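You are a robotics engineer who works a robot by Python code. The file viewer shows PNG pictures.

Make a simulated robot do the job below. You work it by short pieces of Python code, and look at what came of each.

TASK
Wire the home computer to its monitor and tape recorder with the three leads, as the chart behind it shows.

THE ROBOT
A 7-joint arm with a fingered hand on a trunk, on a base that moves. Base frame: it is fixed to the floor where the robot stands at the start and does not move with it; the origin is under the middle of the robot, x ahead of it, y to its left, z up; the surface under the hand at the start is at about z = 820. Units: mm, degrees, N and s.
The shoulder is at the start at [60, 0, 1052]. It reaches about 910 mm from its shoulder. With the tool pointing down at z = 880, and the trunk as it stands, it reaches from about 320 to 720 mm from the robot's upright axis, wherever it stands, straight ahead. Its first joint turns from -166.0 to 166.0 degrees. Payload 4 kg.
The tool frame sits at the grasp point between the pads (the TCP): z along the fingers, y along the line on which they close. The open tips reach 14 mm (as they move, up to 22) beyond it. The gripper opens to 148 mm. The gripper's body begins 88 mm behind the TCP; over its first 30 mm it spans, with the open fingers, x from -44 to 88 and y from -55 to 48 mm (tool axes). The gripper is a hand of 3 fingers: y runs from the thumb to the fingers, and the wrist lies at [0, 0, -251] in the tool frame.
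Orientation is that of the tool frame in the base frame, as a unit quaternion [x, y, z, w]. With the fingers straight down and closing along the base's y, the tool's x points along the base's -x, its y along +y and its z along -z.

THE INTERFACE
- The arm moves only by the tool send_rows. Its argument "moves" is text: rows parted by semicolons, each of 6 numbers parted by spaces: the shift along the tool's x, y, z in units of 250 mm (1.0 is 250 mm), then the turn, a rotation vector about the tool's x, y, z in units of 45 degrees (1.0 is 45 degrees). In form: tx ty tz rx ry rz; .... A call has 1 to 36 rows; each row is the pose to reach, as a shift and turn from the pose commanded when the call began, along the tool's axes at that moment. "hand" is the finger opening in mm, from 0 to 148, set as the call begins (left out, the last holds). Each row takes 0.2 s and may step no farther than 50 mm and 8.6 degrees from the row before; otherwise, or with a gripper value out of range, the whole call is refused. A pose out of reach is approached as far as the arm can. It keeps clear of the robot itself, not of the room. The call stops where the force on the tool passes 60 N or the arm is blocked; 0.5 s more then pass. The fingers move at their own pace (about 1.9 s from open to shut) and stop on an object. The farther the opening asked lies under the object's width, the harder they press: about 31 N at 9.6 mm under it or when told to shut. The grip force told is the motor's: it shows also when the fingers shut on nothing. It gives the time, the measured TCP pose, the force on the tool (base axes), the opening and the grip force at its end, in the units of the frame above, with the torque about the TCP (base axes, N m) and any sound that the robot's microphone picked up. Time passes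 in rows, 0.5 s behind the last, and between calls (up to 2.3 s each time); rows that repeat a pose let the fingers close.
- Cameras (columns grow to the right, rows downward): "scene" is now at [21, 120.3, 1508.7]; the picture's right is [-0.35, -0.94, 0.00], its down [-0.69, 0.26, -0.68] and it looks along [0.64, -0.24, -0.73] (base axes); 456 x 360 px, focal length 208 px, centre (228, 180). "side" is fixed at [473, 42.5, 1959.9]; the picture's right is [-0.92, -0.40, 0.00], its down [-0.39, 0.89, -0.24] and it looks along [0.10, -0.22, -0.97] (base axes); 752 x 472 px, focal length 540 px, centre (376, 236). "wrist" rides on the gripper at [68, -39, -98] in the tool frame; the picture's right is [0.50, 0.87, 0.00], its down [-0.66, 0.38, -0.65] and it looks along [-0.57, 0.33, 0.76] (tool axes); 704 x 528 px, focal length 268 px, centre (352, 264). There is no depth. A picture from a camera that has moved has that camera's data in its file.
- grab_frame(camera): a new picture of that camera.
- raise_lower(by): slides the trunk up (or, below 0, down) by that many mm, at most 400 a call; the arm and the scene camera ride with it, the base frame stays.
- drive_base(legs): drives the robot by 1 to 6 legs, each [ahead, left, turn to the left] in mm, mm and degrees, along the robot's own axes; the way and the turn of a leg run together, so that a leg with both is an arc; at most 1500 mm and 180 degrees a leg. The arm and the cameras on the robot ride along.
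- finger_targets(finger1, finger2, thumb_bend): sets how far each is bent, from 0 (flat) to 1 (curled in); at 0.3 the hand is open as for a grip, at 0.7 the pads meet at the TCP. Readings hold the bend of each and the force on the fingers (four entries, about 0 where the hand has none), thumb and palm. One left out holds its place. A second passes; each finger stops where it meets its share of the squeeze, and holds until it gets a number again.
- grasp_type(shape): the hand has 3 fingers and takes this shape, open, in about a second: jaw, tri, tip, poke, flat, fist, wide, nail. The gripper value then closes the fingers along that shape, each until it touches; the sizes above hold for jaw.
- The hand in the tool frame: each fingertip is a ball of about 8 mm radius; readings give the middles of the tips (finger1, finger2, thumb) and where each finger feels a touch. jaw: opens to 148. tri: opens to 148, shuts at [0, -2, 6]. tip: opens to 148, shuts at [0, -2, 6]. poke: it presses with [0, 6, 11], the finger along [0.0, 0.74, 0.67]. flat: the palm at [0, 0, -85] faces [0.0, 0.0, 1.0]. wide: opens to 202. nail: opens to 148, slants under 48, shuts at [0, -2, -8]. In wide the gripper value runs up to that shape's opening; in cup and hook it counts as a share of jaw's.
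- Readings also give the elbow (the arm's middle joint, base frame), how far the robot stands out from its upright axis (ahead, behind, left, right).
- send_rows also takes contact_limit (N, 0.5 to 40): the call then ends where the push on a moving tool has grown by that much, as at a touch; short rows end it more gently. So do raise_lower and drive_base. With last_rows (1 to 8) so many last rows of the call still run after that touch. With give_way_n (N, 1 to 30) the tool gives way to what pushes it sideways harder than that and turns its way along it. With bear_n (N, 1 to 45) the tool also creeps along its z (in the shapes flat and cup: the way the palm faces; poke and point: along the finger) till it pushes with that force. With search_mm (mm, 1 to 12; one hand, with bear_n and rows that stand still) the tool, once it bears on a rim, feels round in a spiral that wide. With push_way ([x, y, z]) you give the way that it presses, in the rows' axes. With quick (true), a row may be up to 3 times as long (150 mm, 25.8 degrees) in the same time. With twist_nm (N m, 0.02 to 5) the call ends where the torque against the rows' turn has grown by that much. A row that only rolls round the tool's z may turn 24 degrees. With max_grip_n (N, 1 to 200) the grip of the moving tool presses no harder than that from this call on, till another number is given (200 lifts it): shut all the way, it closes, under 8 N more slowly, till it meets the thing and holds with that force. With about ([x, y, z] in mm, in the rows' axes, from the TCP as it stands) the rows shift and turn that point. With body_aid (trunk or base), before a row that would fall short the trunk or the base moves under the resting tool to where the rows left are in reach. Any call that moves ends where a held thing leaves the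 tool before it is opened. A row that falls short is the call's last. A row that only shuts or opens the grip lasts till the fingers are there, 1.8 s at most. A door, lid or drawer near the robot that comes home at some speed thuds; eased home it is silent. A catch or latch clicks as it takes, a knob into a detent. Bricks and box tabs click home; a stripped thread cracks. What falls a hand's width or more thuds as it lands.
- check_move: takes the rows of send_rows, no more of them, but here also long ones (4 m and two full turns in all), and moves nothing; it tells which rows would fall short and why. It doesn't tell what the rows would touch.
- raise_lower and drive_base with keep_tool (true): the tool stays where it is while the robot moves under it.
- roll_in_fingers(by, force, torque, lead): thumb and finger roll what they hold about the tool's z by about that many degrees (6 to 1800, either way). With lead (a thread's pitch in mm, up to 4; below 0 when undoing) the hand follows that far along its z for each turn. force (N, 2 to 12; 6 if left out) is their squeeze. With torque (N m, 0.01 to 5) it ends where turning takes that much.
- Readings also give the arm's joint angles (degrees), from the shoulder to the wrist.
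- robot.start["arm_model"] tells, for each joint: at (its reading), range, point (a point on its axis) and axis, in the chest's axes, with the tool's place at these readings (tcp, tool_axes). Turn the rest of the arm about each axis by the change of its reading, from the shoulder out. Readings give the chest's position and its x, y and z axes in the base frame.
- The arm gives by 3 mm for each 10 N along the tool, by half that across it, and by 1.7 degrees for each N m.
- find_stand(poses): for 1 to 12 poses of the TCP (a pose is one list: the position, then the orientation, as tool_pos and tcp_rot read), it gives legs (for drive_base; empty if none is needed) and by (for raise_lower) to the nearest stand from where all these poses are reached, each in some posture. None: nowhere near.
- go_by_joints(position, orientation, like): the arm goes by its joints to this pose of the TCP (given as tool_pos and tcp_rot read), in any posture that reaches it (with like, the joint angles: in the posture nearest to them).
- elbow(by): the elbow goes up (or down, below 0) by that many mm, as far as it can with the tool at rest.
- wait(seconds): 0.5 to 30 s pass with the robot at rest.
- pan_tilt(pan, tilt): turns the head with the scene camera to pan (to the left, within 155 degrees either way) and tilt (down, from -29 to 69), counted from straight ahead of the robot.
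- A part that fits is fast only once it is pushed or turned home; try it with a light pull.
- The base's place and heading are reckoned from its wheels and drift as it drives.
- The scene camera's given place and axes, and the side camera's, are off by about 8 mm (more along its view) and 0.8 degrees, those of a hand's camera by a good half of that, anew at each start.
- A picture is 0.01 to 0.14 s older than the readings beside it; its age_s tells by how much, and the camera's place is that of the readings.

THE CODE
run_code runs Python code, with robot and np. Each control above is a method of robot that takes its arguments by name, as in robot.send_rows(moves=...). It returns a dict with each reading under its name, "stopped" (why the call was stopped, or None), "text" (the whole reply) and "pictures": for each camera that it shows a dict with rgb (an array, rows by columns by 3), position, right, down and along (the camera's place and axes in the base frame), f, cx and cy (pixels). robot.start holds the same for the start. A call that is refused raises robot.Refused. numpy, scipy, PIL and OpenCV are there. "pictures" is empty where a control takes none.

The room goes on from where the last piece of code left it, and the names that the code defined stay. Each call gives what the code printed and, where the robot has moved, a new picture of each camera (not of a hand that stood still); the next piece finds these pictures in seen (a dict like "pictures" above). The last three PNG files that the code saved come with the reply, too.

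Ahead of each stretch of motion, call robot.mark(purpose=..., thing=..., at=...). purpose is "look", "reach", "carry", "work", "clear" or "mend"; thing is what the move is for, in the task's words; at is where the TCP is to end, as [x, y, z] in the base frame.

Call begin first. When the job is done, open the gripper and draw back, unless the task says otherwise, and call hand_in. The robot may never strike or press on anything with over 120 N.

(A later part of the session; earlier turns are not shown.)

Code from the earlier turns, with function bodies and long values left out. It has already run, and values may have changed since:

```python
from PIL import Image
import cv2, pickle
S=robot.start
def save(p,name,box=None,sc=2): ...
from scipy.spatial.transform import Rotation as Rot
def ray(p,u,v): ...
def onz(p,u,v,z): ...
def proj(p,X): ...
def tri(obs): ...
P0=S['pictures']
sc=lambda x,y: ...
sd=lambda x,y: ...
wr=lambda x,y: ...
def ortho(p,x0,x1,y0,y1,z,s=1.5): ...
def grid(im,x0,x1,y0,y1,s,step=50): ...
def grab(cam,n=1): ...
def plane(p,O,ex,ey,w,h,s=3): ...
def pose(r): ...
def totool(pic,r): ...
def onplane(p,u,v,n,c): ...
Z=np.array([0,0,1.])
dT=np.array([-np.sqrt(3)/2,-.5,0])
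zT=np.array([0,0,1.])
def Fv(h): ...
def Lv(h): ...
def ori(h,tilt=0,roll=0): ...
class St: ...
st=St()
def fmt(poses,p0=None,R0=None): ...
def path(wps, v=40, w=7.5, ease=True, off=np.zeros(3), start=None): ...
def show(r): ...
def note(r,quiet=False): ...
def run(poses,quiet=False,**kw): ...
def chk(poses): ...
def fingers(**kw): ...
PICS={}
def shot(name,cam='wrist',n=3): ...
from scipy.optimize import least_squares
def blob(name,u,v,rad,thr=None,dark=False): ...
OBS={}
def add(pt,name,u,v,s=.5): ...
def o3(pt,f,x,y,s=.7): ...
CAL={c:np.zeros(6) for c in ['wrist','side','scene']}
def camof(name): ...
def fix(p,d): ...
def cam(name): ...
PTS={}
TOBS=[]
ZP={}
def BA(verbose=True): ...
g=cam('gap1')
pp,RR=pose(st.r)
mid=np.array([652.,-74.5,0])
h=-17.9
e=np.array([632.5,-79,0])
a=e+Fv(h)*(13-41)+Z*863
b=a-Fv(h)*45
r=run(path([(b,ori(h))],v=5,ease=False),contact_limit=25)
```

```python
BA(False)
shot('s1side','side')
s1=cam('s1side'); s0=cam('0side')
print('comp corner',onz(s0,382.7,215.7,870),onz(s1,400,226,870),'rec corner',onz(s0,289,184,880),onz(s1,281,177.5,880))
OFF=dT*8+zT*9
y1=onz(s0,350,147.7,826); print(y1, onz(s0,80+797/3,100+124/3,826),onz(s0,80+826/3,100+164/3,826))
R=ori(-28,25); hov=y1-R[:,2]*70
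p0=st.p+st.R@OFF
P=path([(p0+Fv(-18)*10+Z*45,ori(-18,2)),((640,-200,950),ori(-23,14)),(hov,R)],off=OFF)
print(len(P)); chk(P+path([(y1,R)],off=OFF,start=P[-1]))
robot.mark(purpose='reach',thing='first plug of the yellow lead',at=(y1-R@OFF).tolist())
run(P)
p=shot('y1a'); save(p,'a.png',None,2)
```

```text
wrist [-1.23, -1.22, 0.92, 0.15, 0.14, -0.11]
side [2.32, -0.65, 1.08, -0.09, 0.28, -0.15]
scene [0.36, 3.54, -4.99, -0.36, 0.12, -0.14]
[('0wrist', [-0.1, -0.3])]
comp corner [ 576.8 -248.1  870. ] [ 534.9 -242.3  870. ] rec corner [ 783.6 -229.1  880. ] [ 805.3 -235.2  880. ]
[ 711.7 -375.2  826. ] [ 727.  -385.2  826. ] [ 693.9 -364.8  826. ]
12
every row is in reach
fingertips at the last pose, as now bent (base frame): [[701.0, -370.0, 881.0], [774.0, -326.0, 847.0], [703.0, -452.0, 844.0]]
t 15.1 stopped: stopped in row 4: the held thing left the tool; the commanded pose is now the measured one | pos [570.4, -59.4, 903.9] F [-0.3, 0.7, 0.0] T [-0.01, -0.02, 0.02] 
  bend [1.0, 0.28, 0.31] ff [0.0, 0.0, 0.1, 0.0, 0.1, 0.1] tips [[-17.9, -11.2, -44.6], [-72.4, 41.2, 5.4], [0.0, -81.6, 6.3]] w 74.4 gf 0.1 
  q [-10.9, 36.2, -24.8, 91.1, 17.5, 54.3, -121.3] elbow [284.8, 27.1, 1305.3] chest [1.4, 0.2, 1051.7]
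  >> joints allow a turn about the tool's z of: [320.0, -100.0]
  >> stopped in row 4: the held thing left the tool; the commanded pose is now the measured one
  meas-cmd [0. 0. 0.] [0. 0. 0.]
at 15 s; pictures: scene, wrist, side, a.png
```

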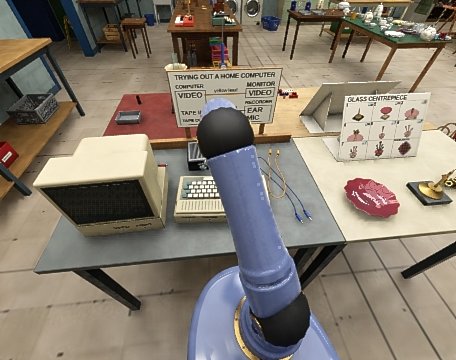

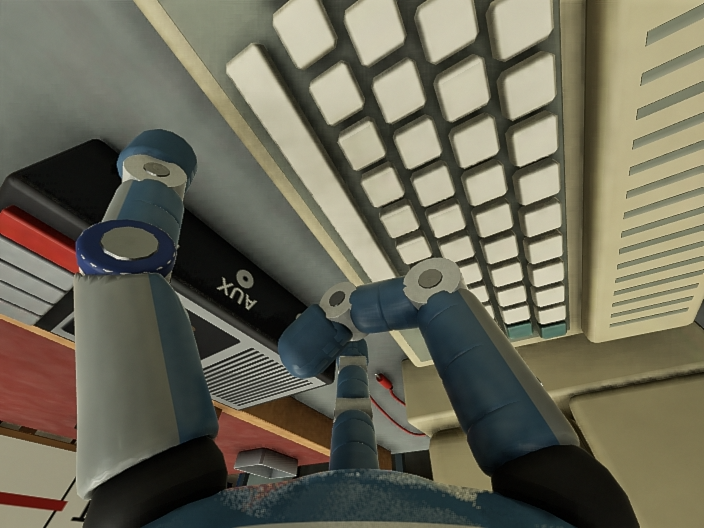

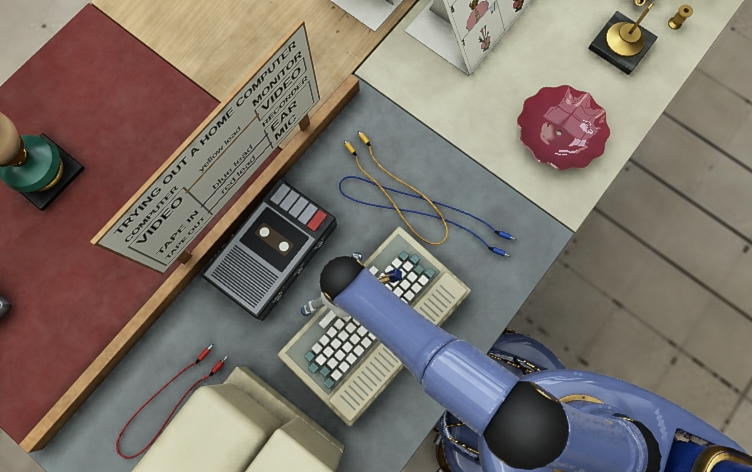

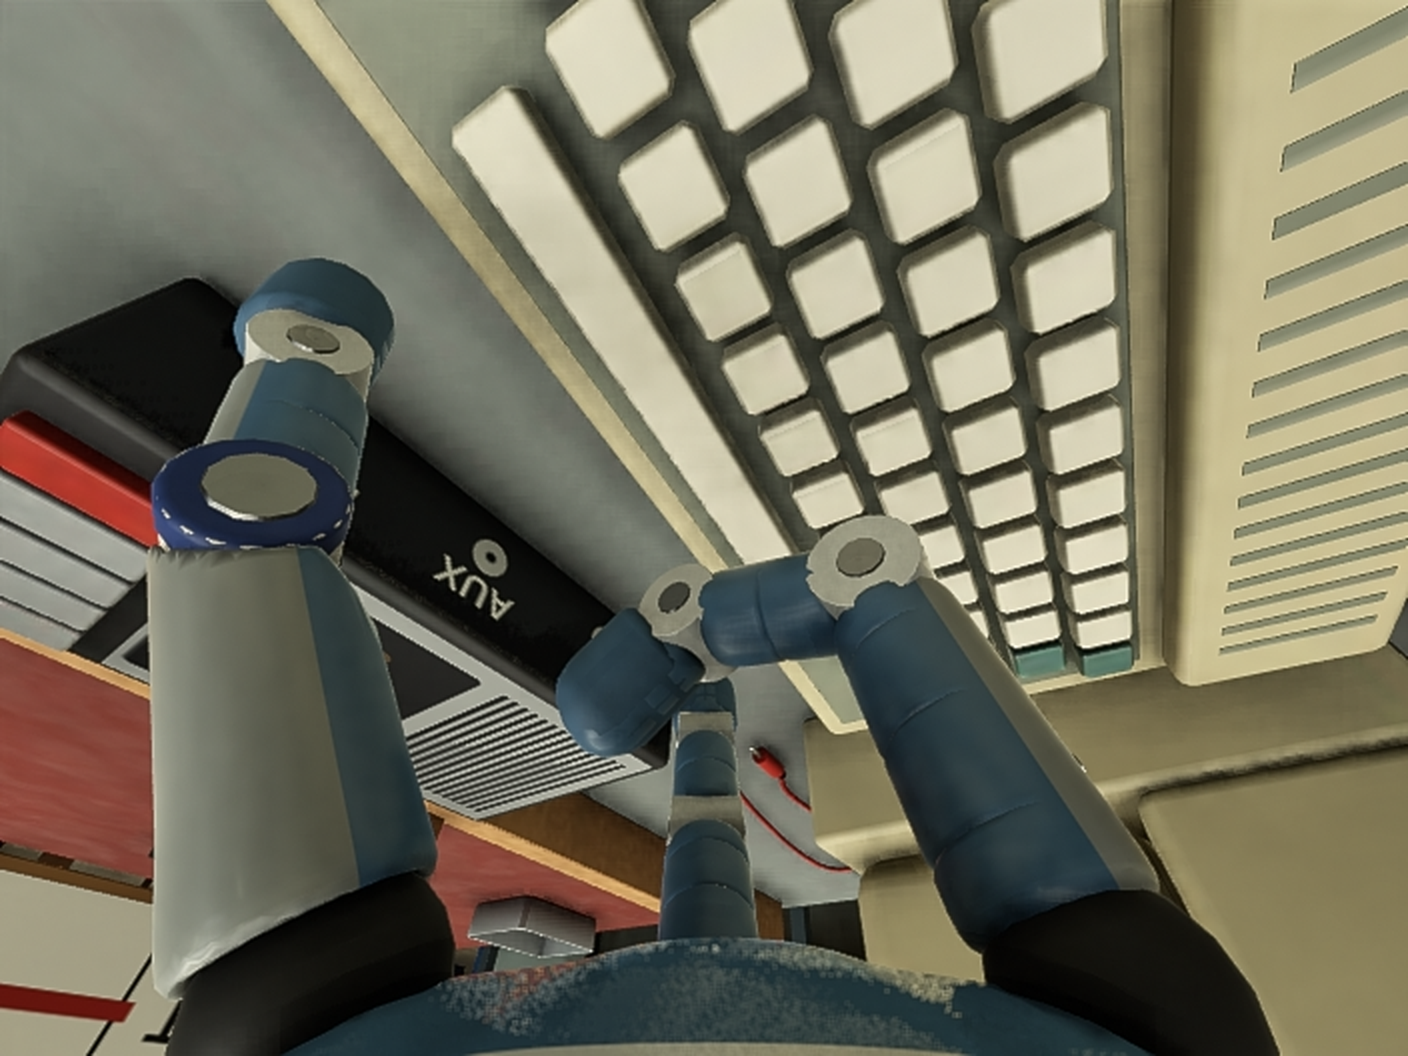

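```python
fingers(finger2=0.62,thumb_bend=0.62)
P=path([((640,-200,945),ori(-23,14)),(hov,R)],off=OFF)
run(P)
p=shot('y1a'); save(p,'a.png',None,2)
```

```text
t 16.4 stopped: None | pos [570.3, -59.4, 904.0] F [-0.1, 1.0, 0.4] T [0.01, 0.01, -0.01] 
  bend [1.0, 0.57, 0.35] ff [0.0, 0.1, 0.1, 0.0, 0.0, 0.0] tips [[-17.9, -11.2, -44.6], [-26.9, 15.3, 10.3], [0.0, -26.4, 8.5]] w 42.8 gf 0.0 
  q [-10.9, 36.2, -24.8, 91.1, 17.5, 54.3, -121.3] elbow [282.5, 30.2, 1303.8] chest [1.4, 0.1, 1051.7]
  >> mean force: [0.22, -0.21, 0.23]
t 19.1 stopped: None | pos [675.1, -356.1, 893.6] F [0.9, -0.1, 0.8] T [-0.02, 0.01, 0.02] 
  bend [1.0, 0.62, 0.63] ff [0.0, 0.0, 0.0, 0.1, 0.0, 0.0] tips [[-17.9, -11.2, -44.6], [-20.4, 11.9, 5.9], [0.2, -14.7, 0.0]] w 33.2 gf 0.2 
  q [19.5, 56.5, -22.9, 59.0, 28.0, 44.0, -136.9] elbow [337.2, -112.8, 1212.0] chest [-0.3, 1.1, 1052.7]
  >> joints allow a turn about the tool's z of: [320.0, -70.0]
  meas-cmd [-0.7  0.  -0.6] [0.1 0.3 0.1]
at 19 s; pictures: scene, wrist, side, a.png
```

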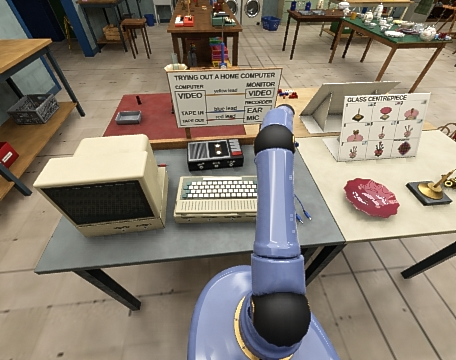

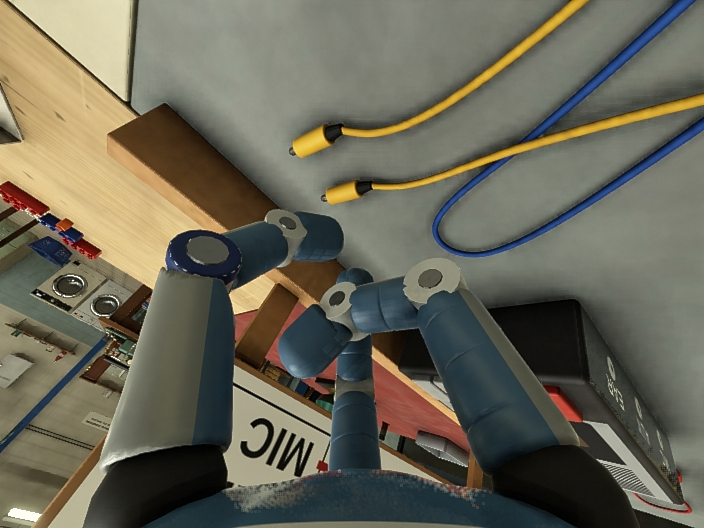

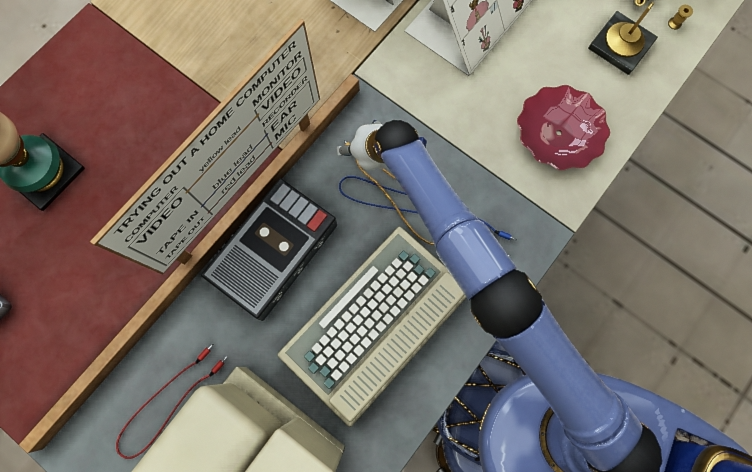

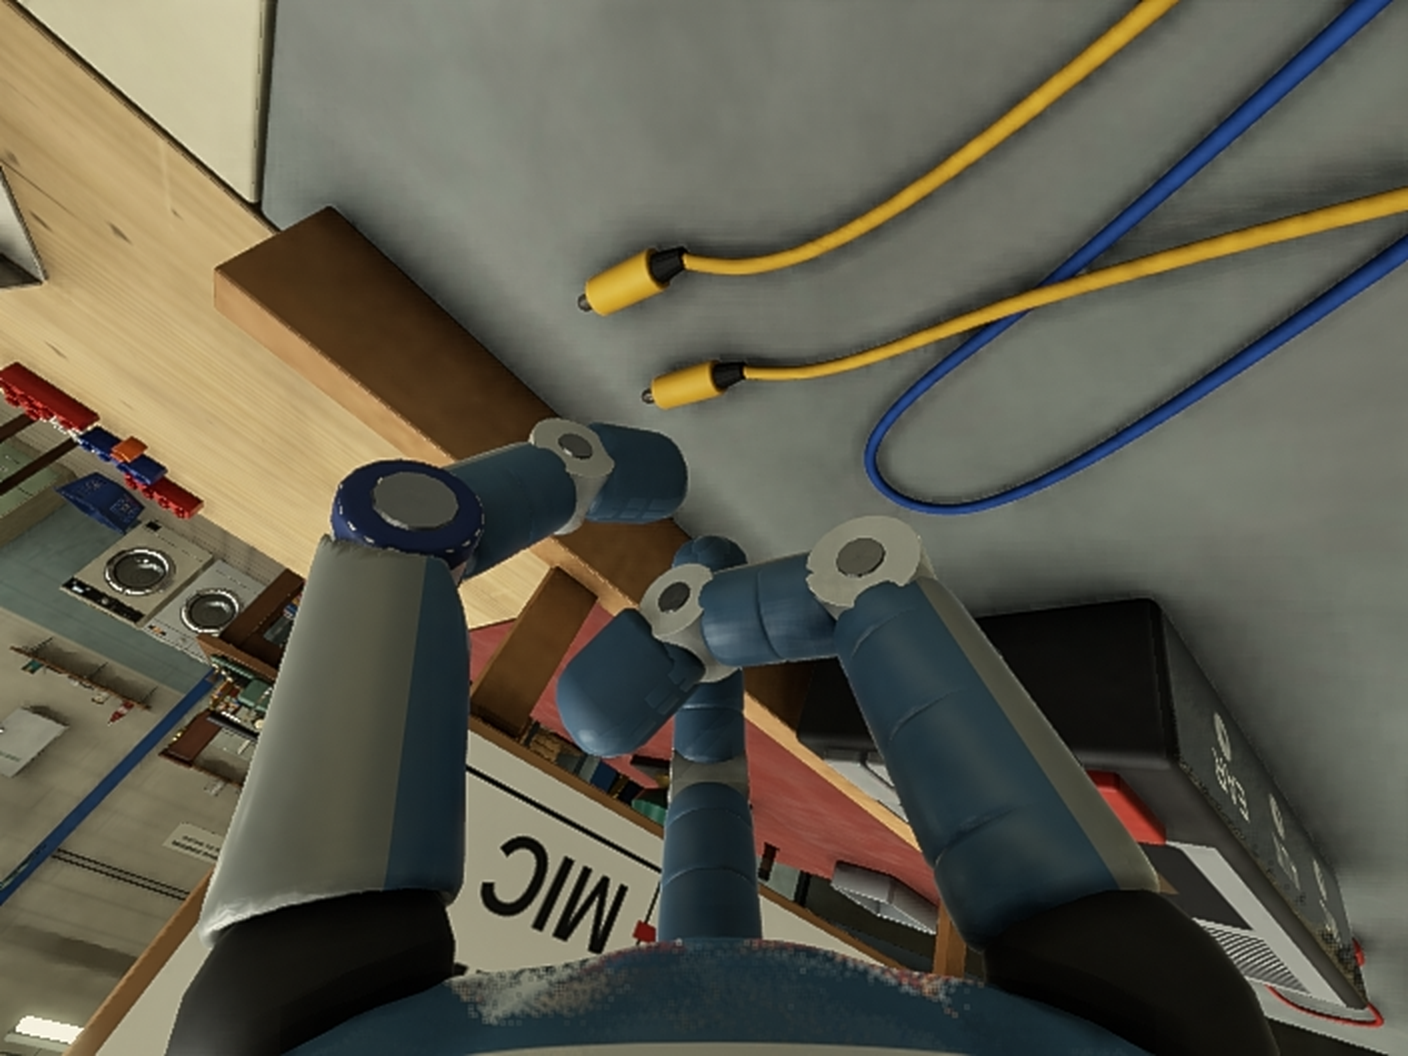

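```python
def crop(name,box,sc_,fn,pts=None,lines=None):
    im=np.array(Image.fromarray(PICS[name]['rgb']).crop(box).resize(((box[2]-box[0])*sc_,(box[3]-box[1])*sc_),Image.BICUBIC)).copy()
    for x in range((box[0]//10+1)*10,box[2],10): cv2.line(im,((x-box[0])*sc_,0),((x-box[0])*sc_,6),(255,255,255),1); cv2.putText(im,str(x),((x-box[0])*sc_-12,18),0,.38,(255,255,255),1)
    for y in range((box[1]//10+1)*10,box[3],10): cv2.line(im,(0,(y-box[1])*sc_),(6,(y-box[1])*sc_),(255,255,255),1); cv2.putText(im,str(y),(8,(y-box[1])*sc_+4),0,.38,(255,255,255),1)
    c=cam(name); f=lambda X:np.round((proj(c,X)-box[:2])*sc_).astype(np.int32)
    for X in pts or []: cv2.drawMarker(im,tuple(int(t) for t in f(X)),(255,0,255),cv2.MARKER_CROSS,12,1)
    for Ls in lines or []: cv2.polylines(im,[f(np.array(Ls))],False,(0,255,255),1)
    if fn: Image.fromarray(im).save(fn)
    return im
def cmask(rgb,col):
    r,g,b=[rgb[...,i].astype(float) for i in range(3)]; s=r+g+b+15
    return {'y':(np.minimum(r,g*1.25)-b)/s*3,'b':(b-r)/s*3,'r':(r-np.maximum(g,b))/s*2}[col]
def cent(name,u,v,rad,col):
    m=cmask(PICS[name]['rgb'],col); Y,X=np.mgrid[:m.shape[0],:m.shape[1]]+.5
    for i in range(3):
        k=(X-u)**2+(Y-v)**2<rad**2; w=np.clip((m-np.percentile(m[k],20))/(np.percentile(m[k],95)-np.percentile(m[k],20))*2.5-.75,0,1)*k
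        u,v=(w*X).sum()/w.sum(),(w*Y).sum()/w.sum()
    return u,v
for pt,n,u,v,rad in [('y1','y1a',342,192,21),('y2','y1a',310,141,24),('y1','0side',350,147.7,8),('y2','0side',363.7,138.3,8)]:
    uv=cent(n,u,v,rad,'y'); print(pt,n,np.round(uv,1)); add(pt,n,*uv,.6)
BA()
def circle(C,ax,r):
    ax=ax/np.linalg.norm(ax); a=np.cross(ax,Z); a/=np.linalg.norm(a); b=np.cross(ax,a); t=np.linspace(0,2*np.pi,25)
    return C+r*(np.outer(np.cos(t),a)+np.outer(np.sin(t),b))
def plugl(C,ax,R_=6.2,Lb=25,Lp=12,rp=1.8):
    # C: middle of the body
    return [circle(C+ax*Lb/2,ax,R_),circle(C-ax*Lb/2,ax,R_),circle(C+ax*(Lb/2+Lp),ax,rp),circle(C-ax*(Lb/2+10),ax,2.6),[C-ax*(Lb/2+10),C+ax*(Lb/2+Lp)]]
crop('y1a',(275,110,395,220),10,'a.png',lines=plugl(PTS['y1'],Fv(-30))+plugl(PTS['y2'],Fv(-30)));
```

```text
y1 y1a [343.3 192.9]
y2 y1a [312.2 142.2]
y1 0side [350.3 148.4]
y2 0side [364.4 139.1]
wrist [-1.08, -1.44, 0.0, 0.15, 0.07, -0.2]
side [2.47, -0.24, -0.13, -0.03, 0.31, -0.17]
scene [0.35, 4.73, -5.86, -0.25, 0.17, -0.25]
reel1 [ 716.6 -101.9  881.5] [('gap1', [-0.0, -0.0]), ('0side', [0.0, -0.0]), ('0wrist', [0.0, -0.0]), ('0scene', [-0.2, -0.0])]
reel2 [ 766.3 -114.6  881.4] [('gap1', [-0.0, -0.0]), ('0side', [0.0, -0.0]), ('0wrist', [0.1, -0.0]), ('0scene', [-0.2, -0.1])]
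blue1 [ 321.2 -327.7  825.1] [('0scene', [0.1, -0.2]), ('0side', [-0.1, 0.4]), ('0wrist', [-0.2, -0.0])]
blue2 [ 320.9 -287.3  826.2] [('0scene', [0.3, 0.1]), ('0side', [-0.1, 0.0]), ('0wrist', [0.0, 0.0])]
y1 [ 710.1 -374.7  827.3] [('0scene', [-0.0, -0.4]), ('0side', [-0.0, 0.0]), ('y1a', [0.0, -0.0])]
y2 [ 690.2 -407.7  828.8] [('0scene', [-0.1, -0.2]), ('0side', [0.0, -0.1]), ('y1a', [0.0, -0.0])]
r1 [795.7 157.9 827.9] [('0scene', [0.3, 0.2]), ('0side', [0.2, 0.5]), ('gap1', [-0.3, 0.1])]
r2 [759.5 168.1 827.5] [('0side', [-0.1, -0.1]), ('gap1', [0.1, -0.0])]
ear [ 656.1 -141.   843.4] [('0scene', [0.3, 0.5]), ('0wrist', [0.2, 0.1]), ('gap1', [-0.0, 0.0])]
aux [670.1 -73.8 848.3] [('0scene', [0.3, 0.0]), ('0wrist', [-0.3, -0.1]), ('gap1', [0.1, 0.1])]
tapeout [ 403.3 -134.   844.8] [('0scene', [0.1, 1.0]), ('0wrist', [-0.1, 0.2])]
tapein [429.  -53.2 845. ] [('0scene', [0.1, 0.6]), ('0wrist', [-0.1, 0.2])]
c3 [454.5  26.  846.6] [('0scene', [-0.0, -0.0]), ('0wrist', [0.0, -0.0])]
c4 [478.5  98.2 844.2] [('0scene', [-0.0, -0.1]), ('0wrist', [0.0, -0.0])]
m1 [469.  263.4 845.7] [('0scene', [0.0, 0.1]), ('0wrist', [-0.1, 0.1])]
m2 [486.8 337.2 846.4] [('0scene', [-0.1, -0.4]), ('0wrist', [0.1, -0.2])]
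gA [568.6  93.  883.6] [('0side', [-0.1, 0.0]), ('0scene', [0.1, -0.1]), ('gap1', [0.1, -0.1])]
gB [ 479.4 -186.6  878.6] [('0side', [0.1, -0.2]), ('0scene', [-0.4, 0.0]), ('0wrist', [0.0, -0.0])]
gC [ 543.2 -196.3  878.9] [('0side', [-0.0, -0.5]), ('0wrist', [0.4, -0.0])]
gD [ 519.3 -199.7  878. ] [('0side', [0.0, 0.0]), ('0wrist', [-0.0, 0.0])]
[('0wrist', [-0.1, -0.4])]
at 19 s; pictures: a.png
```

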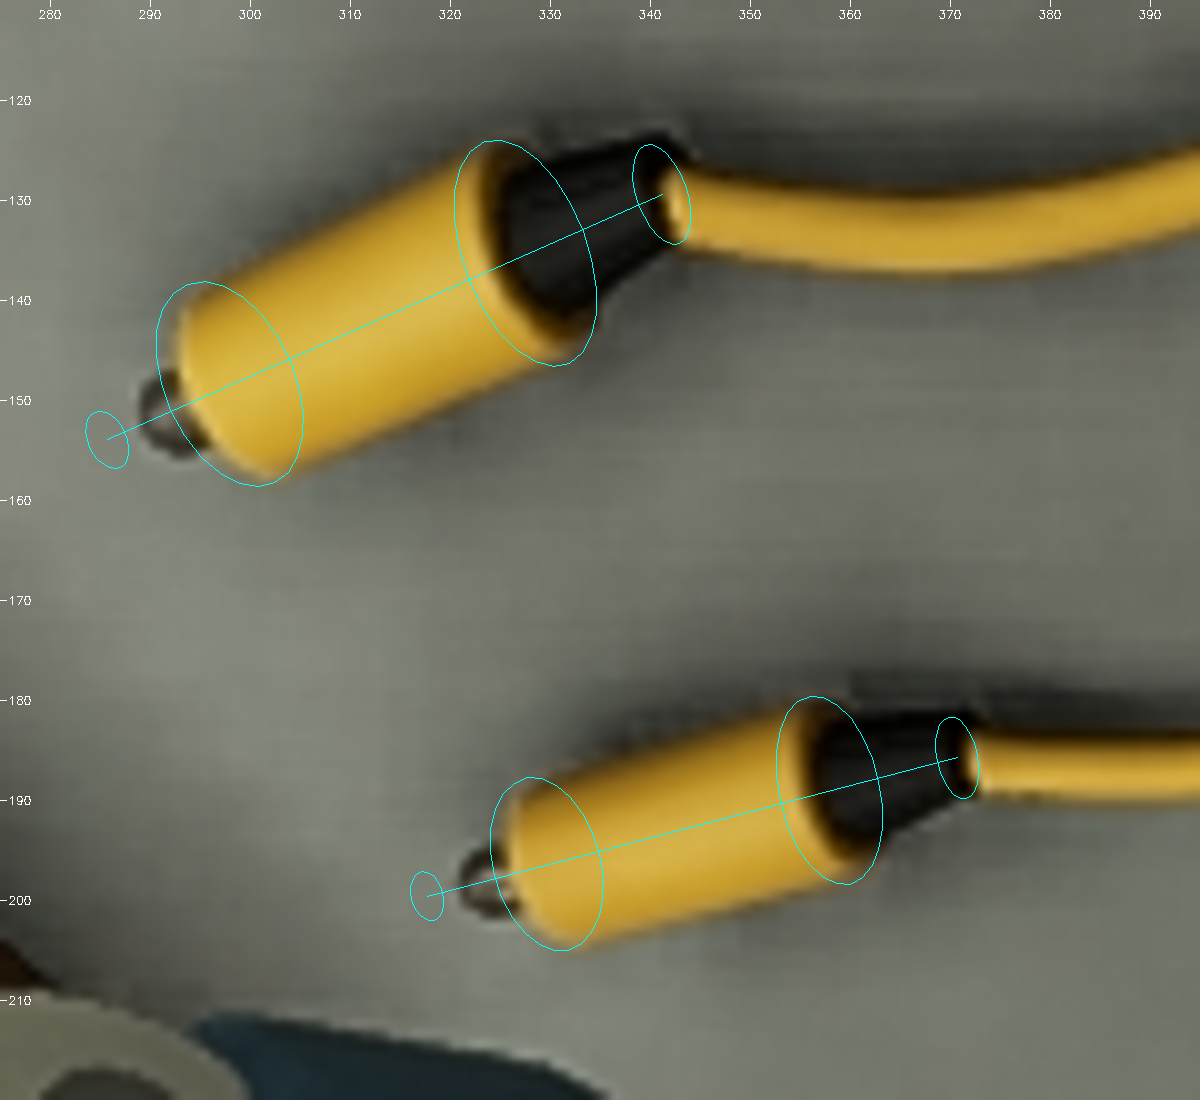

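```python
def gframe(f2,th,tilt):
    s=np.array(f2)-np.array(th); s=s/np.linalg.norm(s)
    zz=zT-(zT@s)*s; zz/=np.linalg.norm(zz); d0=np.cross(zz,s); d0*=np.sign(d0@dT); t=np.radians(tilt)
    a=np.cos(t)*d0+np.sin(t)*zz; up=np.sin(t)*d0-np.cos(t)*zz
    return np.stack([a,s,up],1)   # plug frame in tool axes
def world(h,pitch=0): return np.stack([Fv(h),Lv(h),Z],1)@Rot.from_rotvec([0,-np.radians(pitch),0]).as_matrix()
robot.mark(purpose='reach',thing='first plug of the yellow lead',at=[700,-369,830])
fingers(thumb_bend=0.58)
tips=np.array(st.r['fingertips']); f2,th=tips[1],tips[2]
G=gframe(f2,th,25); R=world(-30)@G.T; mid=(f2+th)/2
print(np.linalg.det(G),np.linalg.norm(f2-th),mid)
C=PTS['y1']-Fv(-30)*1.2
# the tips draw back about 4 mm as they close
aim=C+Fv(-30)*(-2.5+4.0); aim[2]=829
run(path([(aim+Z*14,R)],v=22,off=mid),max_grip_n=14)
p=shot('y1b'); crop('y1b',(250,170,430,320),7,'a.png',lines=plugl(C,Fv(-30),6,24.5,9,2.7),pts=[pose(st.r)[0]+pose(st.r)[1]@t for t in np.array(st.r['fingertips'])]);
```

```text
t 19.9 stopped: None | pos [675.3, -355.9, 893.7] F [0.3, -1.0, -0.1] T [0.02, 0.0, 0.02] 
  bend [1.0, 0.62, 0.59] ff [0.0, 0.0, 0.1, 0.0, 0.0, 0.0] tips [[-17.9, -11.2, -44.6], [-20.4, 11.9, 5.9], [-0.3, -23.9, 1.3]] w 35.8 gf 0.1 
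  q [19.4, 56.4, -22.9, 59.2, 28.0, 43.8, -136.9] elbow [337.2, -112.8, 1212.0] chest [-0.3, 1.0, 1052.7]
  >> mean force: [-0.11, 0.29, 0.14]
1.0 41.31355709691432 [-10.3  -6.    3.6]
t 21.4 stopped: None | pos [701.0, -367.9, 841.0] F [0.3, -0.3, -0.2] T [-0.02, 0.01, -0.01] 
  bend [1.0, 0.62, 0.58] ff [0.0, 0.0, 0.0, 0.0, 0.1, 0.0] tips [[-17.9, -11.2, -44.6], [-20.4, 11.9, 5.9], [-0.4, -21.6, -1.5]] w 32.8 gf 0.0 
  q [25.9, 66.8, -17.2, 46.8, 31.6, 45.5, -138.1] elbow [348.1, -153.0, 1153.3] chest [-0.3, 1.0, 1052.7]
  >> joints allow a turn about the tool's z of: [320.0, -40.0]
  meas-cmd [ 1.5  0.9 -0.2] [ 0.1  0.1 -0. ]
at 21 s; pictures: scene, wrist, side, a.png
```

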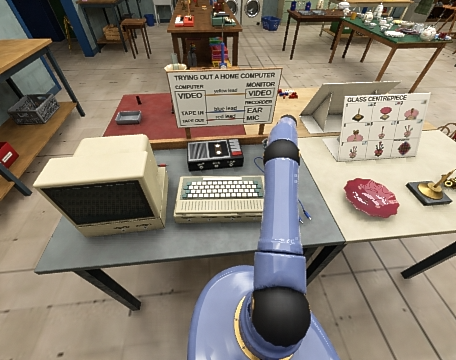

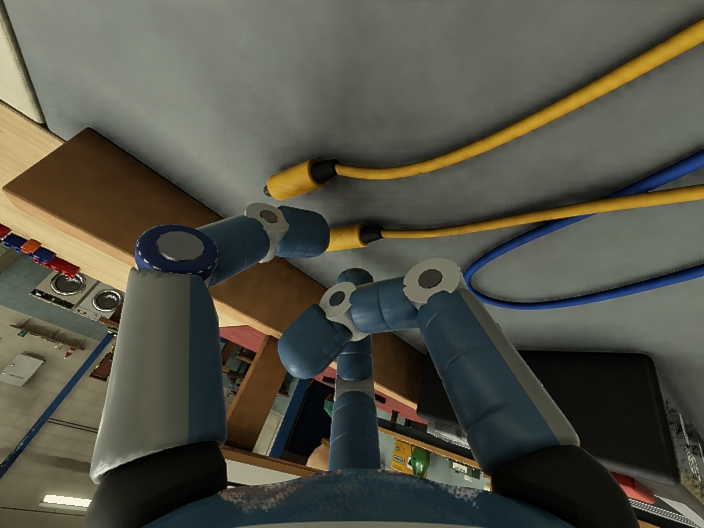

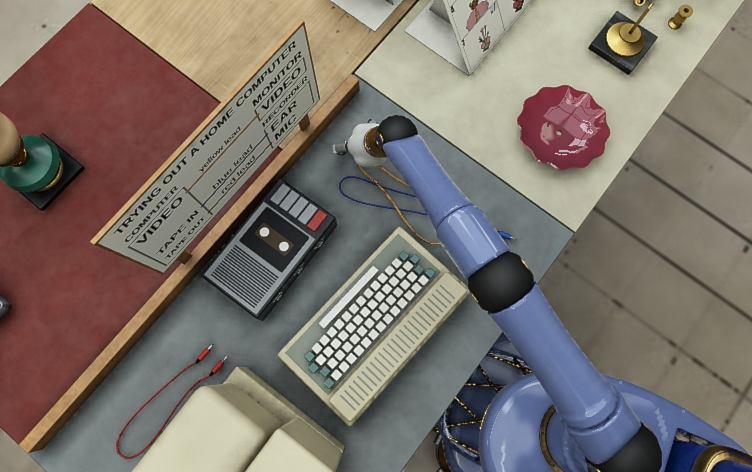

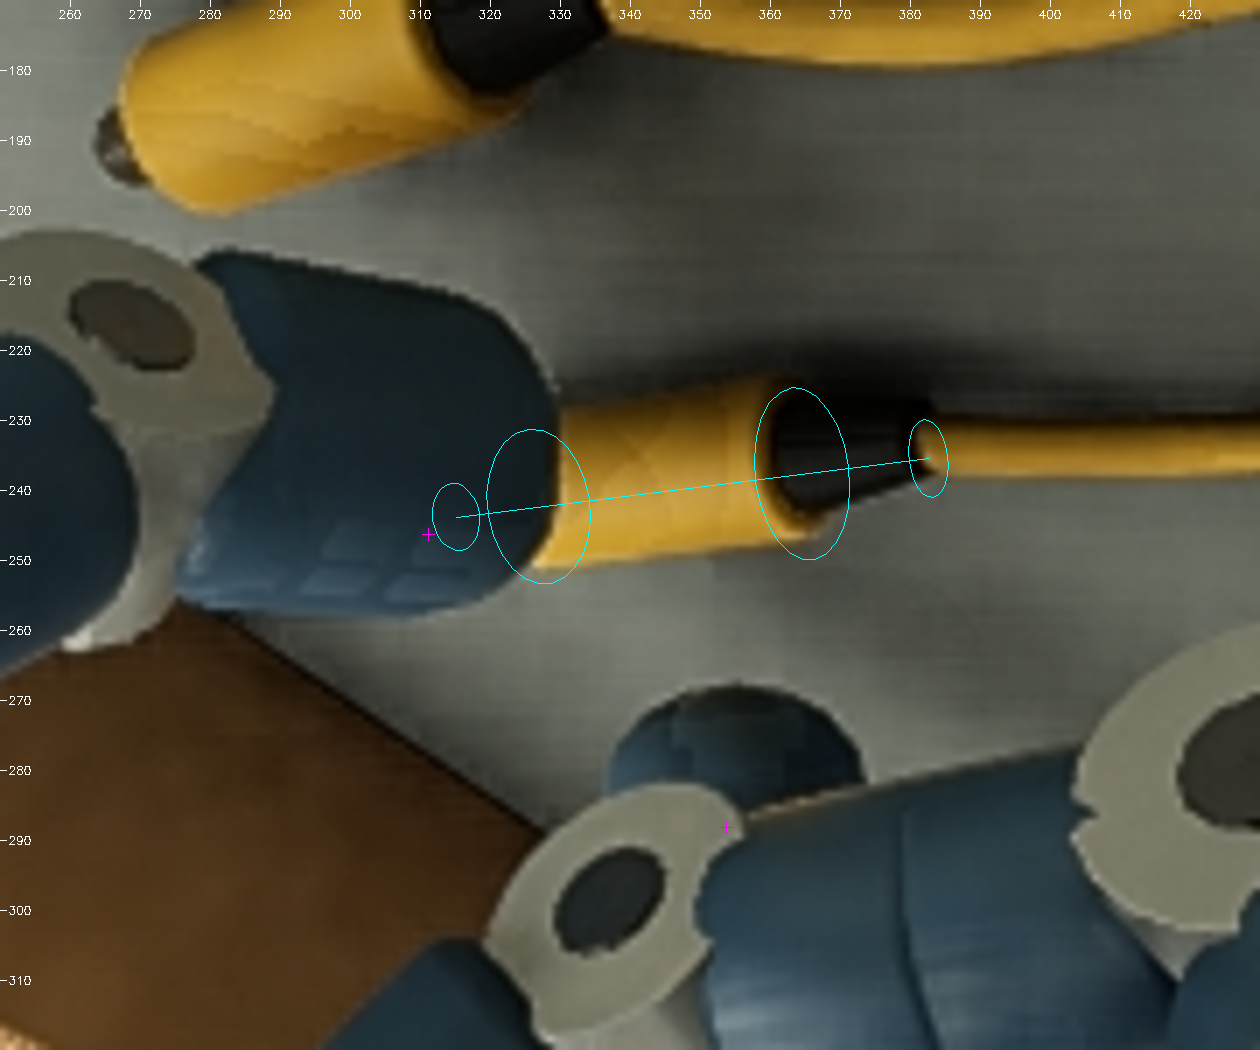

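```python
tips=np.array(st.r['fingertips']); f2,th=tips[1],tips[2]
G=gframe(f2,th+[0,0,.7],25); R=world(-30)@G.T; mid=(f2+th)/2
aim=C+Fv(-30)*(-2.5+2.5)-Lv(-30)*.7; aim[2]=826.5
r=run(path([(aim+Z*8,R),(aim,R)],v=4,ease=False,off=mid),contact_limit=2.5)
def tipsw(r=None):
    r=r or st.r; p,R=pose(r); return np.array([p+R@t for t in np.array(r['fingertips'])])
print(tipsw())
p=shot('y1c'); crop('y1c',(250,170,430,320),7,'a.png',lines=plugl(C,Fv(-30),6,24.5,9,2.7),pts=tipsw());
```

```text
t 23.0 stopped: stopped in row 5: the force on the tool changed by as much as was asked; the commanded pose now lies on the row's line, as far along as the tool got | pos [698.8, -370.6, 827.7] F [-0.2, -0.3, 0.6] T [-0.01, 0.01, 0.03] 
  bend [1.0, 0.62, 0.55] ff [0.1, 0.3, 0.1, 0.1, 0.0, 0.0] tips [[-17.9, -11.2, -44.6], [-19.6, 10.5, 5.9], [-0.5, -25.2, -3.6]] w 31.7 gf 0.3 
  q [28.7, 68.0, -13.6, 46.2, 32.8, 45.5, -143.4] elbow [336.5, -163.7, 1147.8] chest [-0.3, 1.0, 1052.6]
  >> touch: [-, [-15.9, 14.4, 15.3], -]
  >> joints allow a turn about the tool's z of: [320.0, -50.0]
  >> stopped in row 5: the force on the tool changed by as much as was asked; the commanded pose now lies on the row's line, as far along as the tool got
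  meas-cmd [0. 0. 0.] [0. 0. 0.]
[[ 695.5 -377.8  876.4]
 [ 718.6 -359.1  830.1]
 [ 698.6 -395.4  833.3]]
Traceback (most recent call last):
  File "code16", line 9, in <module>
    p=shot('y1c'); crop('y1c',(250,170,430,320),7,'a.png',lines=plugl(C,Fv(-30),6,24.5,9,2.7),pts=tipsw());
                   ~~~~^^^^^^^^^^^^^^^^^^^^^^^^^^^^^^^^^^^^^^^^^^^^^^^^^^^^^^^^^^^^^^^^^^^^^^^^^^^^^^^^^^^
  File "code14", line 7, in crop
    for X in pts or []: cv2.drawMarker(im,tuple(int(t) for t in f(X)),(255,0,255),cv2.MARKER_CROSS,12,1)
             ^^^^^^^^^
ValueError: The truth value of an array with more than one element is ambiguous. Use a.any() or a.all()
at 23 s; pictures: scene, wrist, side
```

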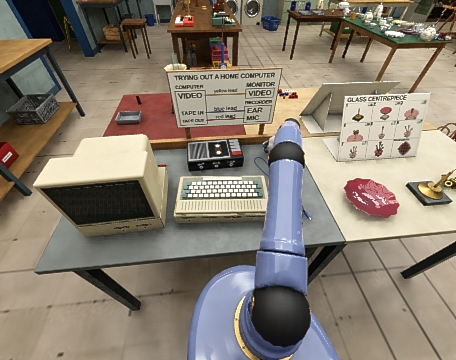

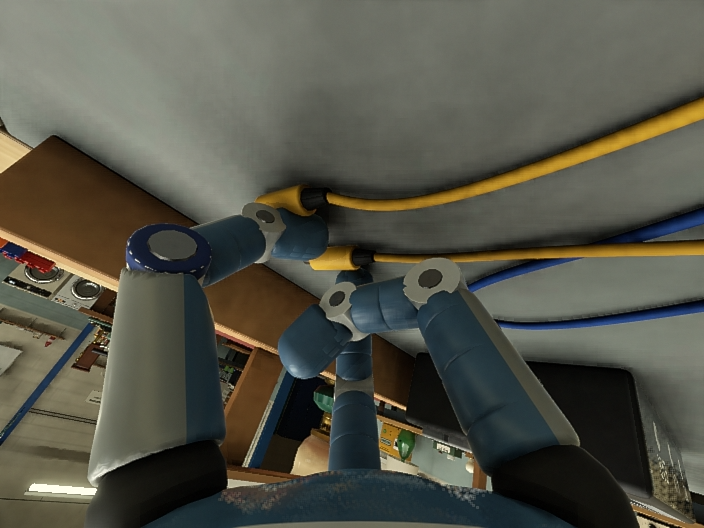

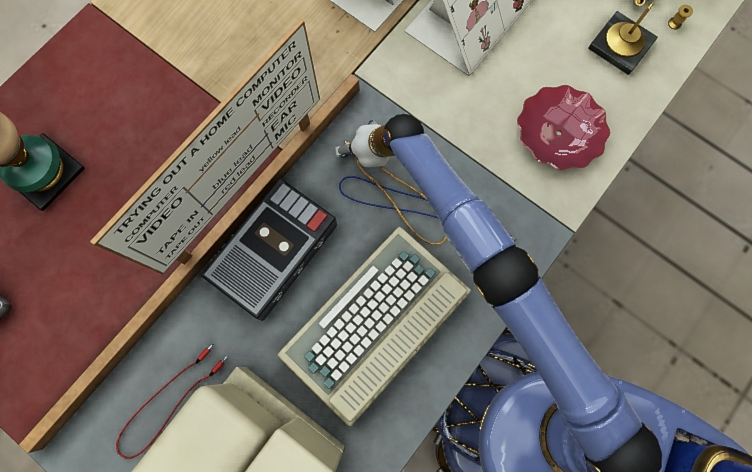

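```python
pp,RR=pose(st.r); print(pp+RR@np.array([-15.9,14.4,15.3]))
crop('y1c',(230,170,410,320),7,'a.png',lines=plugl(C,Fv(-30),6,24.5,9,2.7)+plugl(PTS['y2']-Fv(-30)*1.2,Fv(-30),6,24.5,9,2.7),pts=list(tipsw()));
crop('y1a',(150,190,400,400),5,'b.png')
crop('curl',(340,190,540,320),6,'c.png');
```

```text
[ 719.3 -356.1  819.8]
at 23 s; pictures: a.png, b.png, c.png
```

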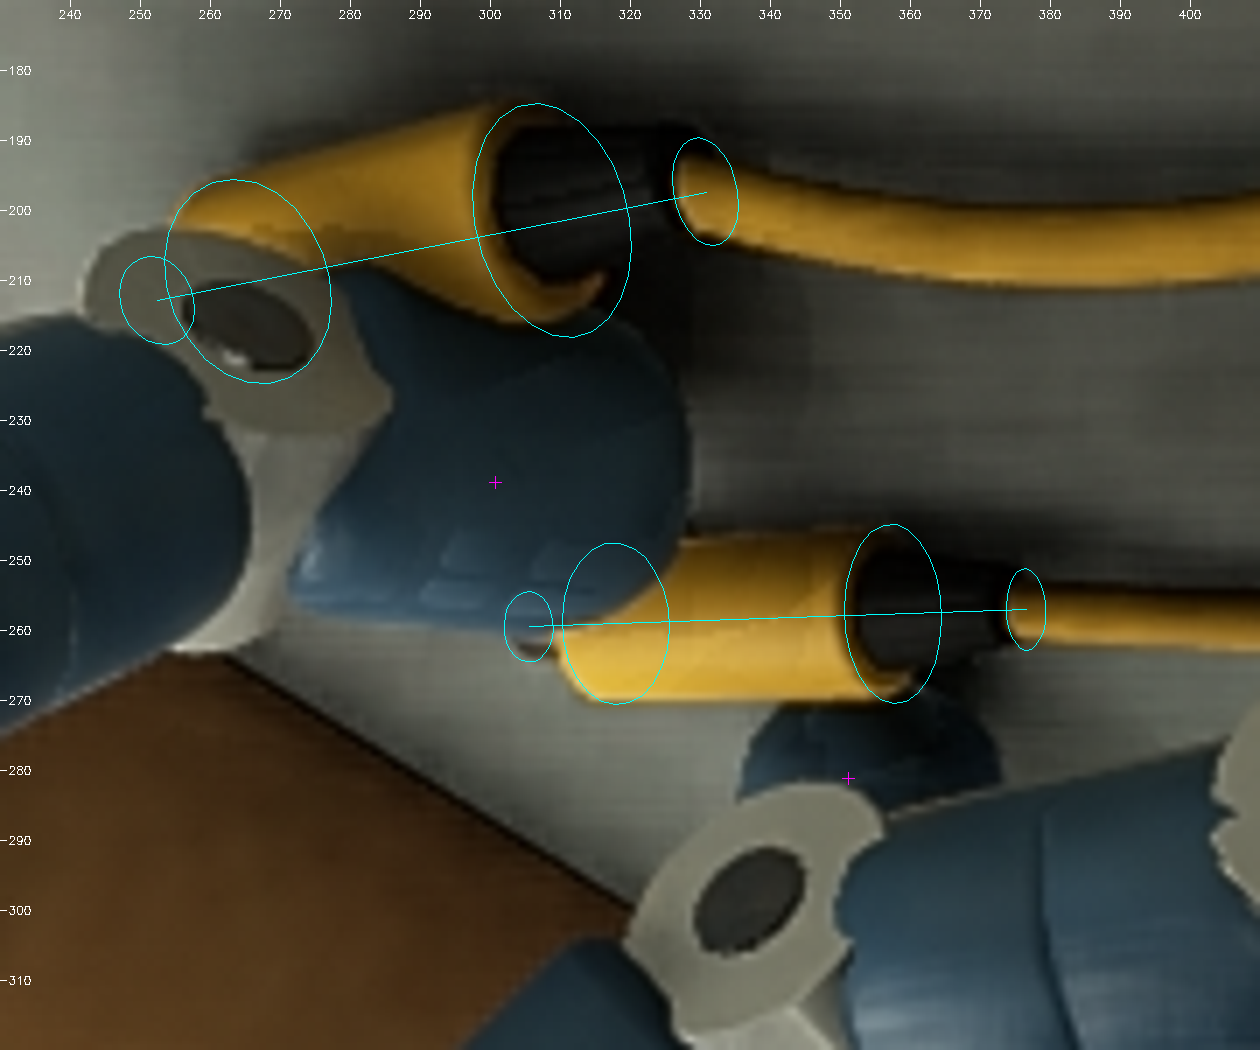

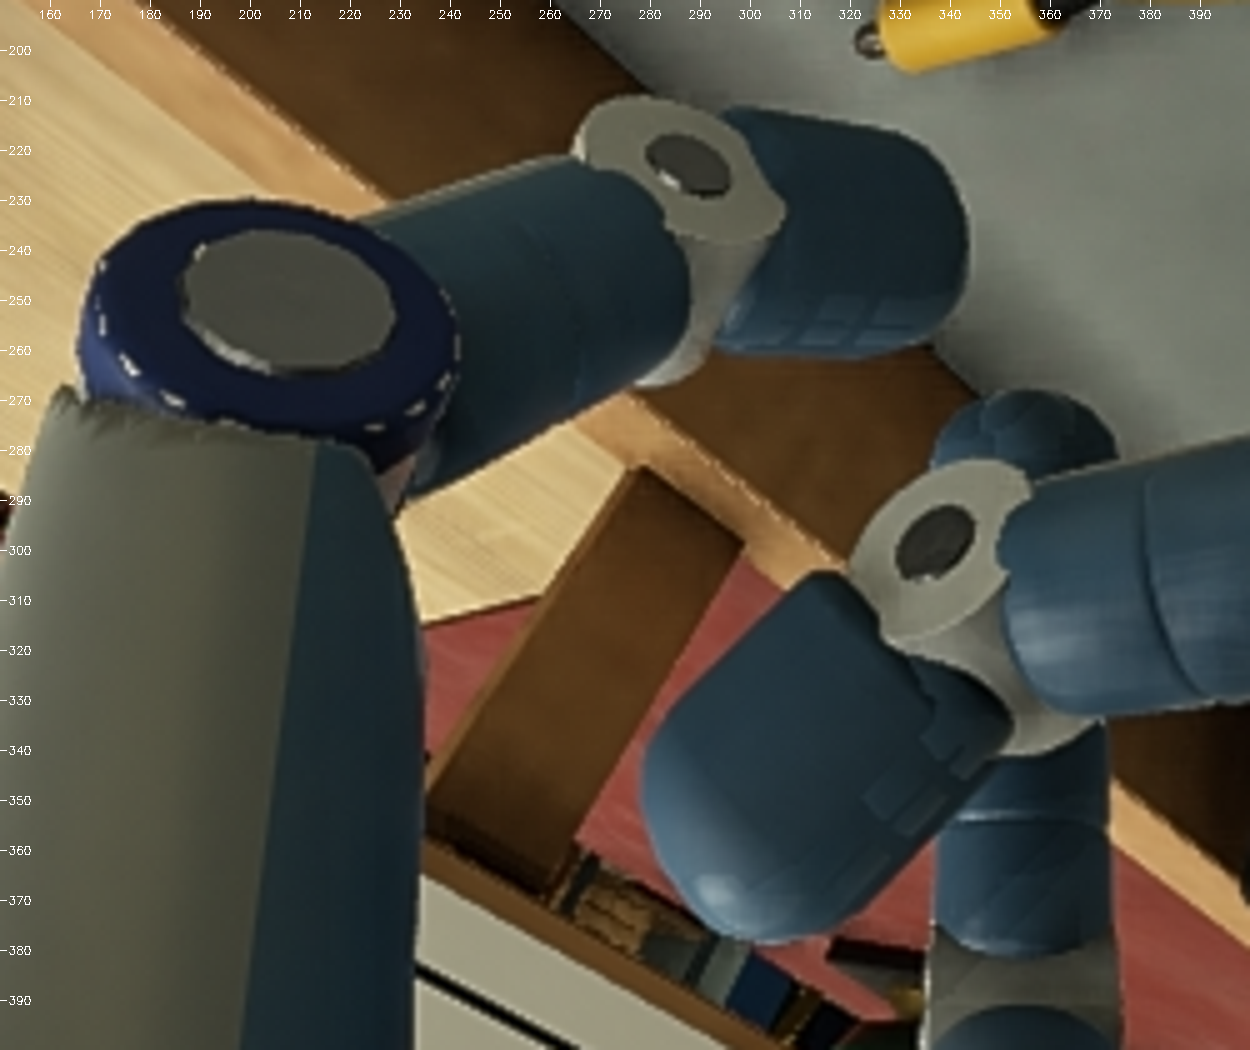

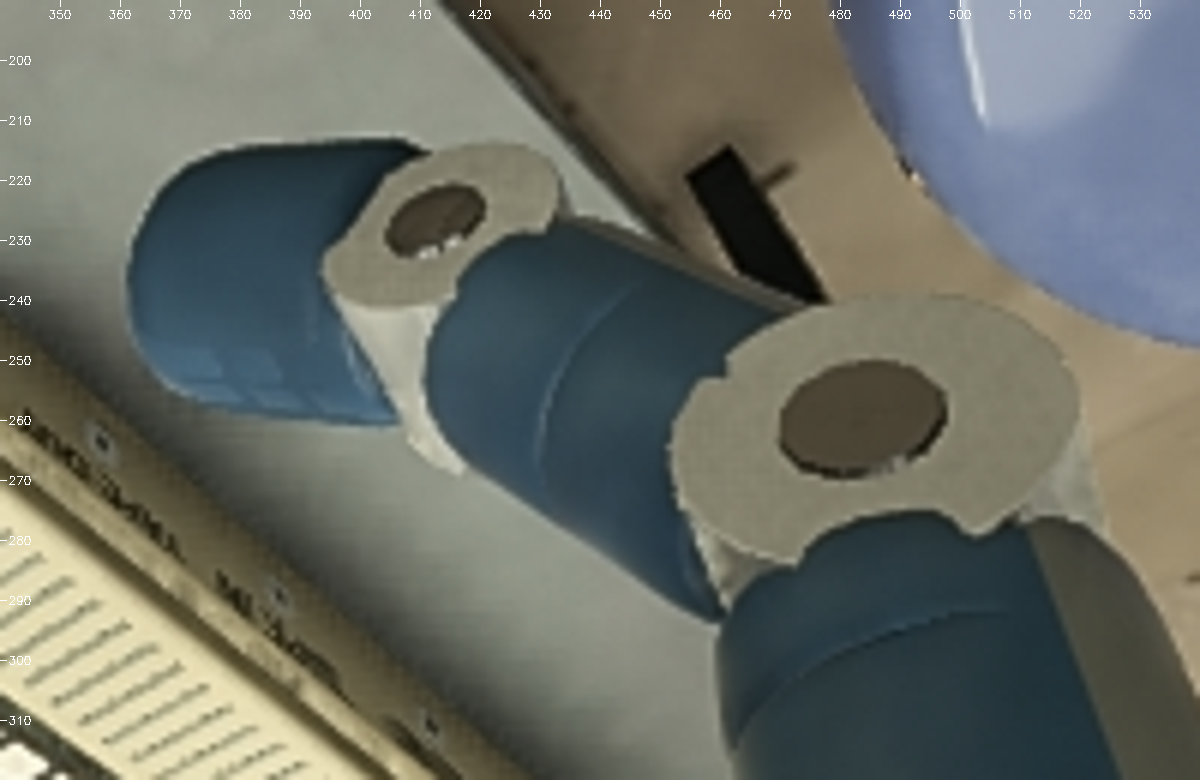

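```python
n1=np.array([.5,-.866,0])
for nm,u,v,n_ in [('y1a',321,238,[1,0,0]),('y1b',306.5,234.5,[1,0,0]),('y1c',305,237,[1,0,0]),('curl',384.5,236.5,n1),('y1a',303,353,n1)]:
    W=totool(cam(nm),PICS[nm]['r']); X=onplane(W,u,v,n_,0); print(nm,X,'depth',(X-W['position'])@W['along'],PICS[nm]['r']['fingertips'])
W=totool(cam('y1c'),PICS['y1c']['r'])
for nm,(u1,v1),(u2,v2) in [('y1a',(207.5,250),(288,223)),('y1b',(182,244),(269,216)),('y1c',(172,243),(265,216))]:
    print(nm,'PIP',onplane(W,u1,v1,[1,0,0],11),'DIP',onplane(W,u2,v2,[1,0,0],9.5))
print('f1 PIP',onplane(W,431,278,n1,10),'DIP',onplane(W,337,298.5,n1,9.5))
pp,RR=pose(st.r); print('plug in tool',RR.T@(C-pp),RR.T@Fv(-30),RR.T@Z)
```

```text
y1a [  0.  -17.6   3.8] depth 122.50261985872889 [[-17.9, -11.2, -44.6], [-20.4, 11.9, 5.9], [0.2, -14.7, 0.0]]
y1b [  0.  -24.9   4.7] depth 121.6362003779371 [[-17.9, -11.2, -44.6], [-20.4, 11.9, 5.9], [-0.4, -21.6, -1.5]]
y1c [  0.  -23.7  -1.8] depth 115.62994408333736 [[-17.9, -11.2, -44.6], [-19.6, 10.5, 5.9], [-0.5, -25.2, -3.6]]
curl [14.2  8.2  6.9] depth 125.64924811093123 [[9.1, 5.9, 3.3], [-71.3, 41.1, 6.6], [0.1, -81.2, 6.6]]
y1a [-19.4 -11.2 -42.5] depth 100.37706650598706 [[-17.9, -11.2, -44.6], [-20.4, 11.9, 5.9], [0.2, -14.7, 0.0]]
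y1a PIP [ 11.  -50.8 -40.9] DIP [  9.5 -33.3 -11.4]
y1b PIP [ 11.  -56.5 -42.2] DIP [  9.5 -40.4 -12.4]
y1c PIP [ 11.  -58.4 -43.1] DIP [  9.5 -41.6 -13.4]
f1 PIP [ 32.8   7.4 -40.7] DIP [  4.1  -8.6 -33.6]
plug in tool [-8.8 -3.8  5. ] [-0.7 -0.5  0.4] [-0.4 -0.1 -0.9]
at 23 s; pictures: none, as the robot has not moved
```

```python
robot.mark(purpose='reach',thing='first plug of the yellow lead',at=st.p.tolist())
fingers(finger2=0.73,thumb_bend=0.69)
print(tipsw())
p=shot('y1d'); crop('y1d',(230,170,410,320),7,'a.png',lines=plugl(C,Fv(-30),6,24.5,9,2.7),pts=list(tipsw()));
```

```text
t 24.5 stopped: None | pos [698.1, -371.0, 830.1] F [-1.7, -0.9, 3.2] T [0.04, -0.12, 0.01] 
  bend [1.0, 0.61, 0.71] ff [0.0, 8.7, 0.0, 0.1, 5.4, 0.0] tips [[-17.9, -11.2, -44.6], [-20.8, 11.3, 9.8], [-0.5, 0.2, -3.8]] w 31.7 gf 7.0 
  q [28.8, 67.8, -13.5, 46.4, 32.9, 45.4, -143.5] elbow [339.6, -163.3, 1148.4] chest [-0.6, 1.0, 1052.7]
  >> mean force: [-0.05, 0.43, 3.06]
  >> touch: [-, [-15.4, 11.9, 13.0], [-5.2, 4.8, 5.8]]
[[ 694.6 -378.2  878.8]
 [ 720.7 -359.   829.6]
 [ 696.8 -370.5  833.7]]
at 25 s; pictures: scene, wrist, side, a.png
```

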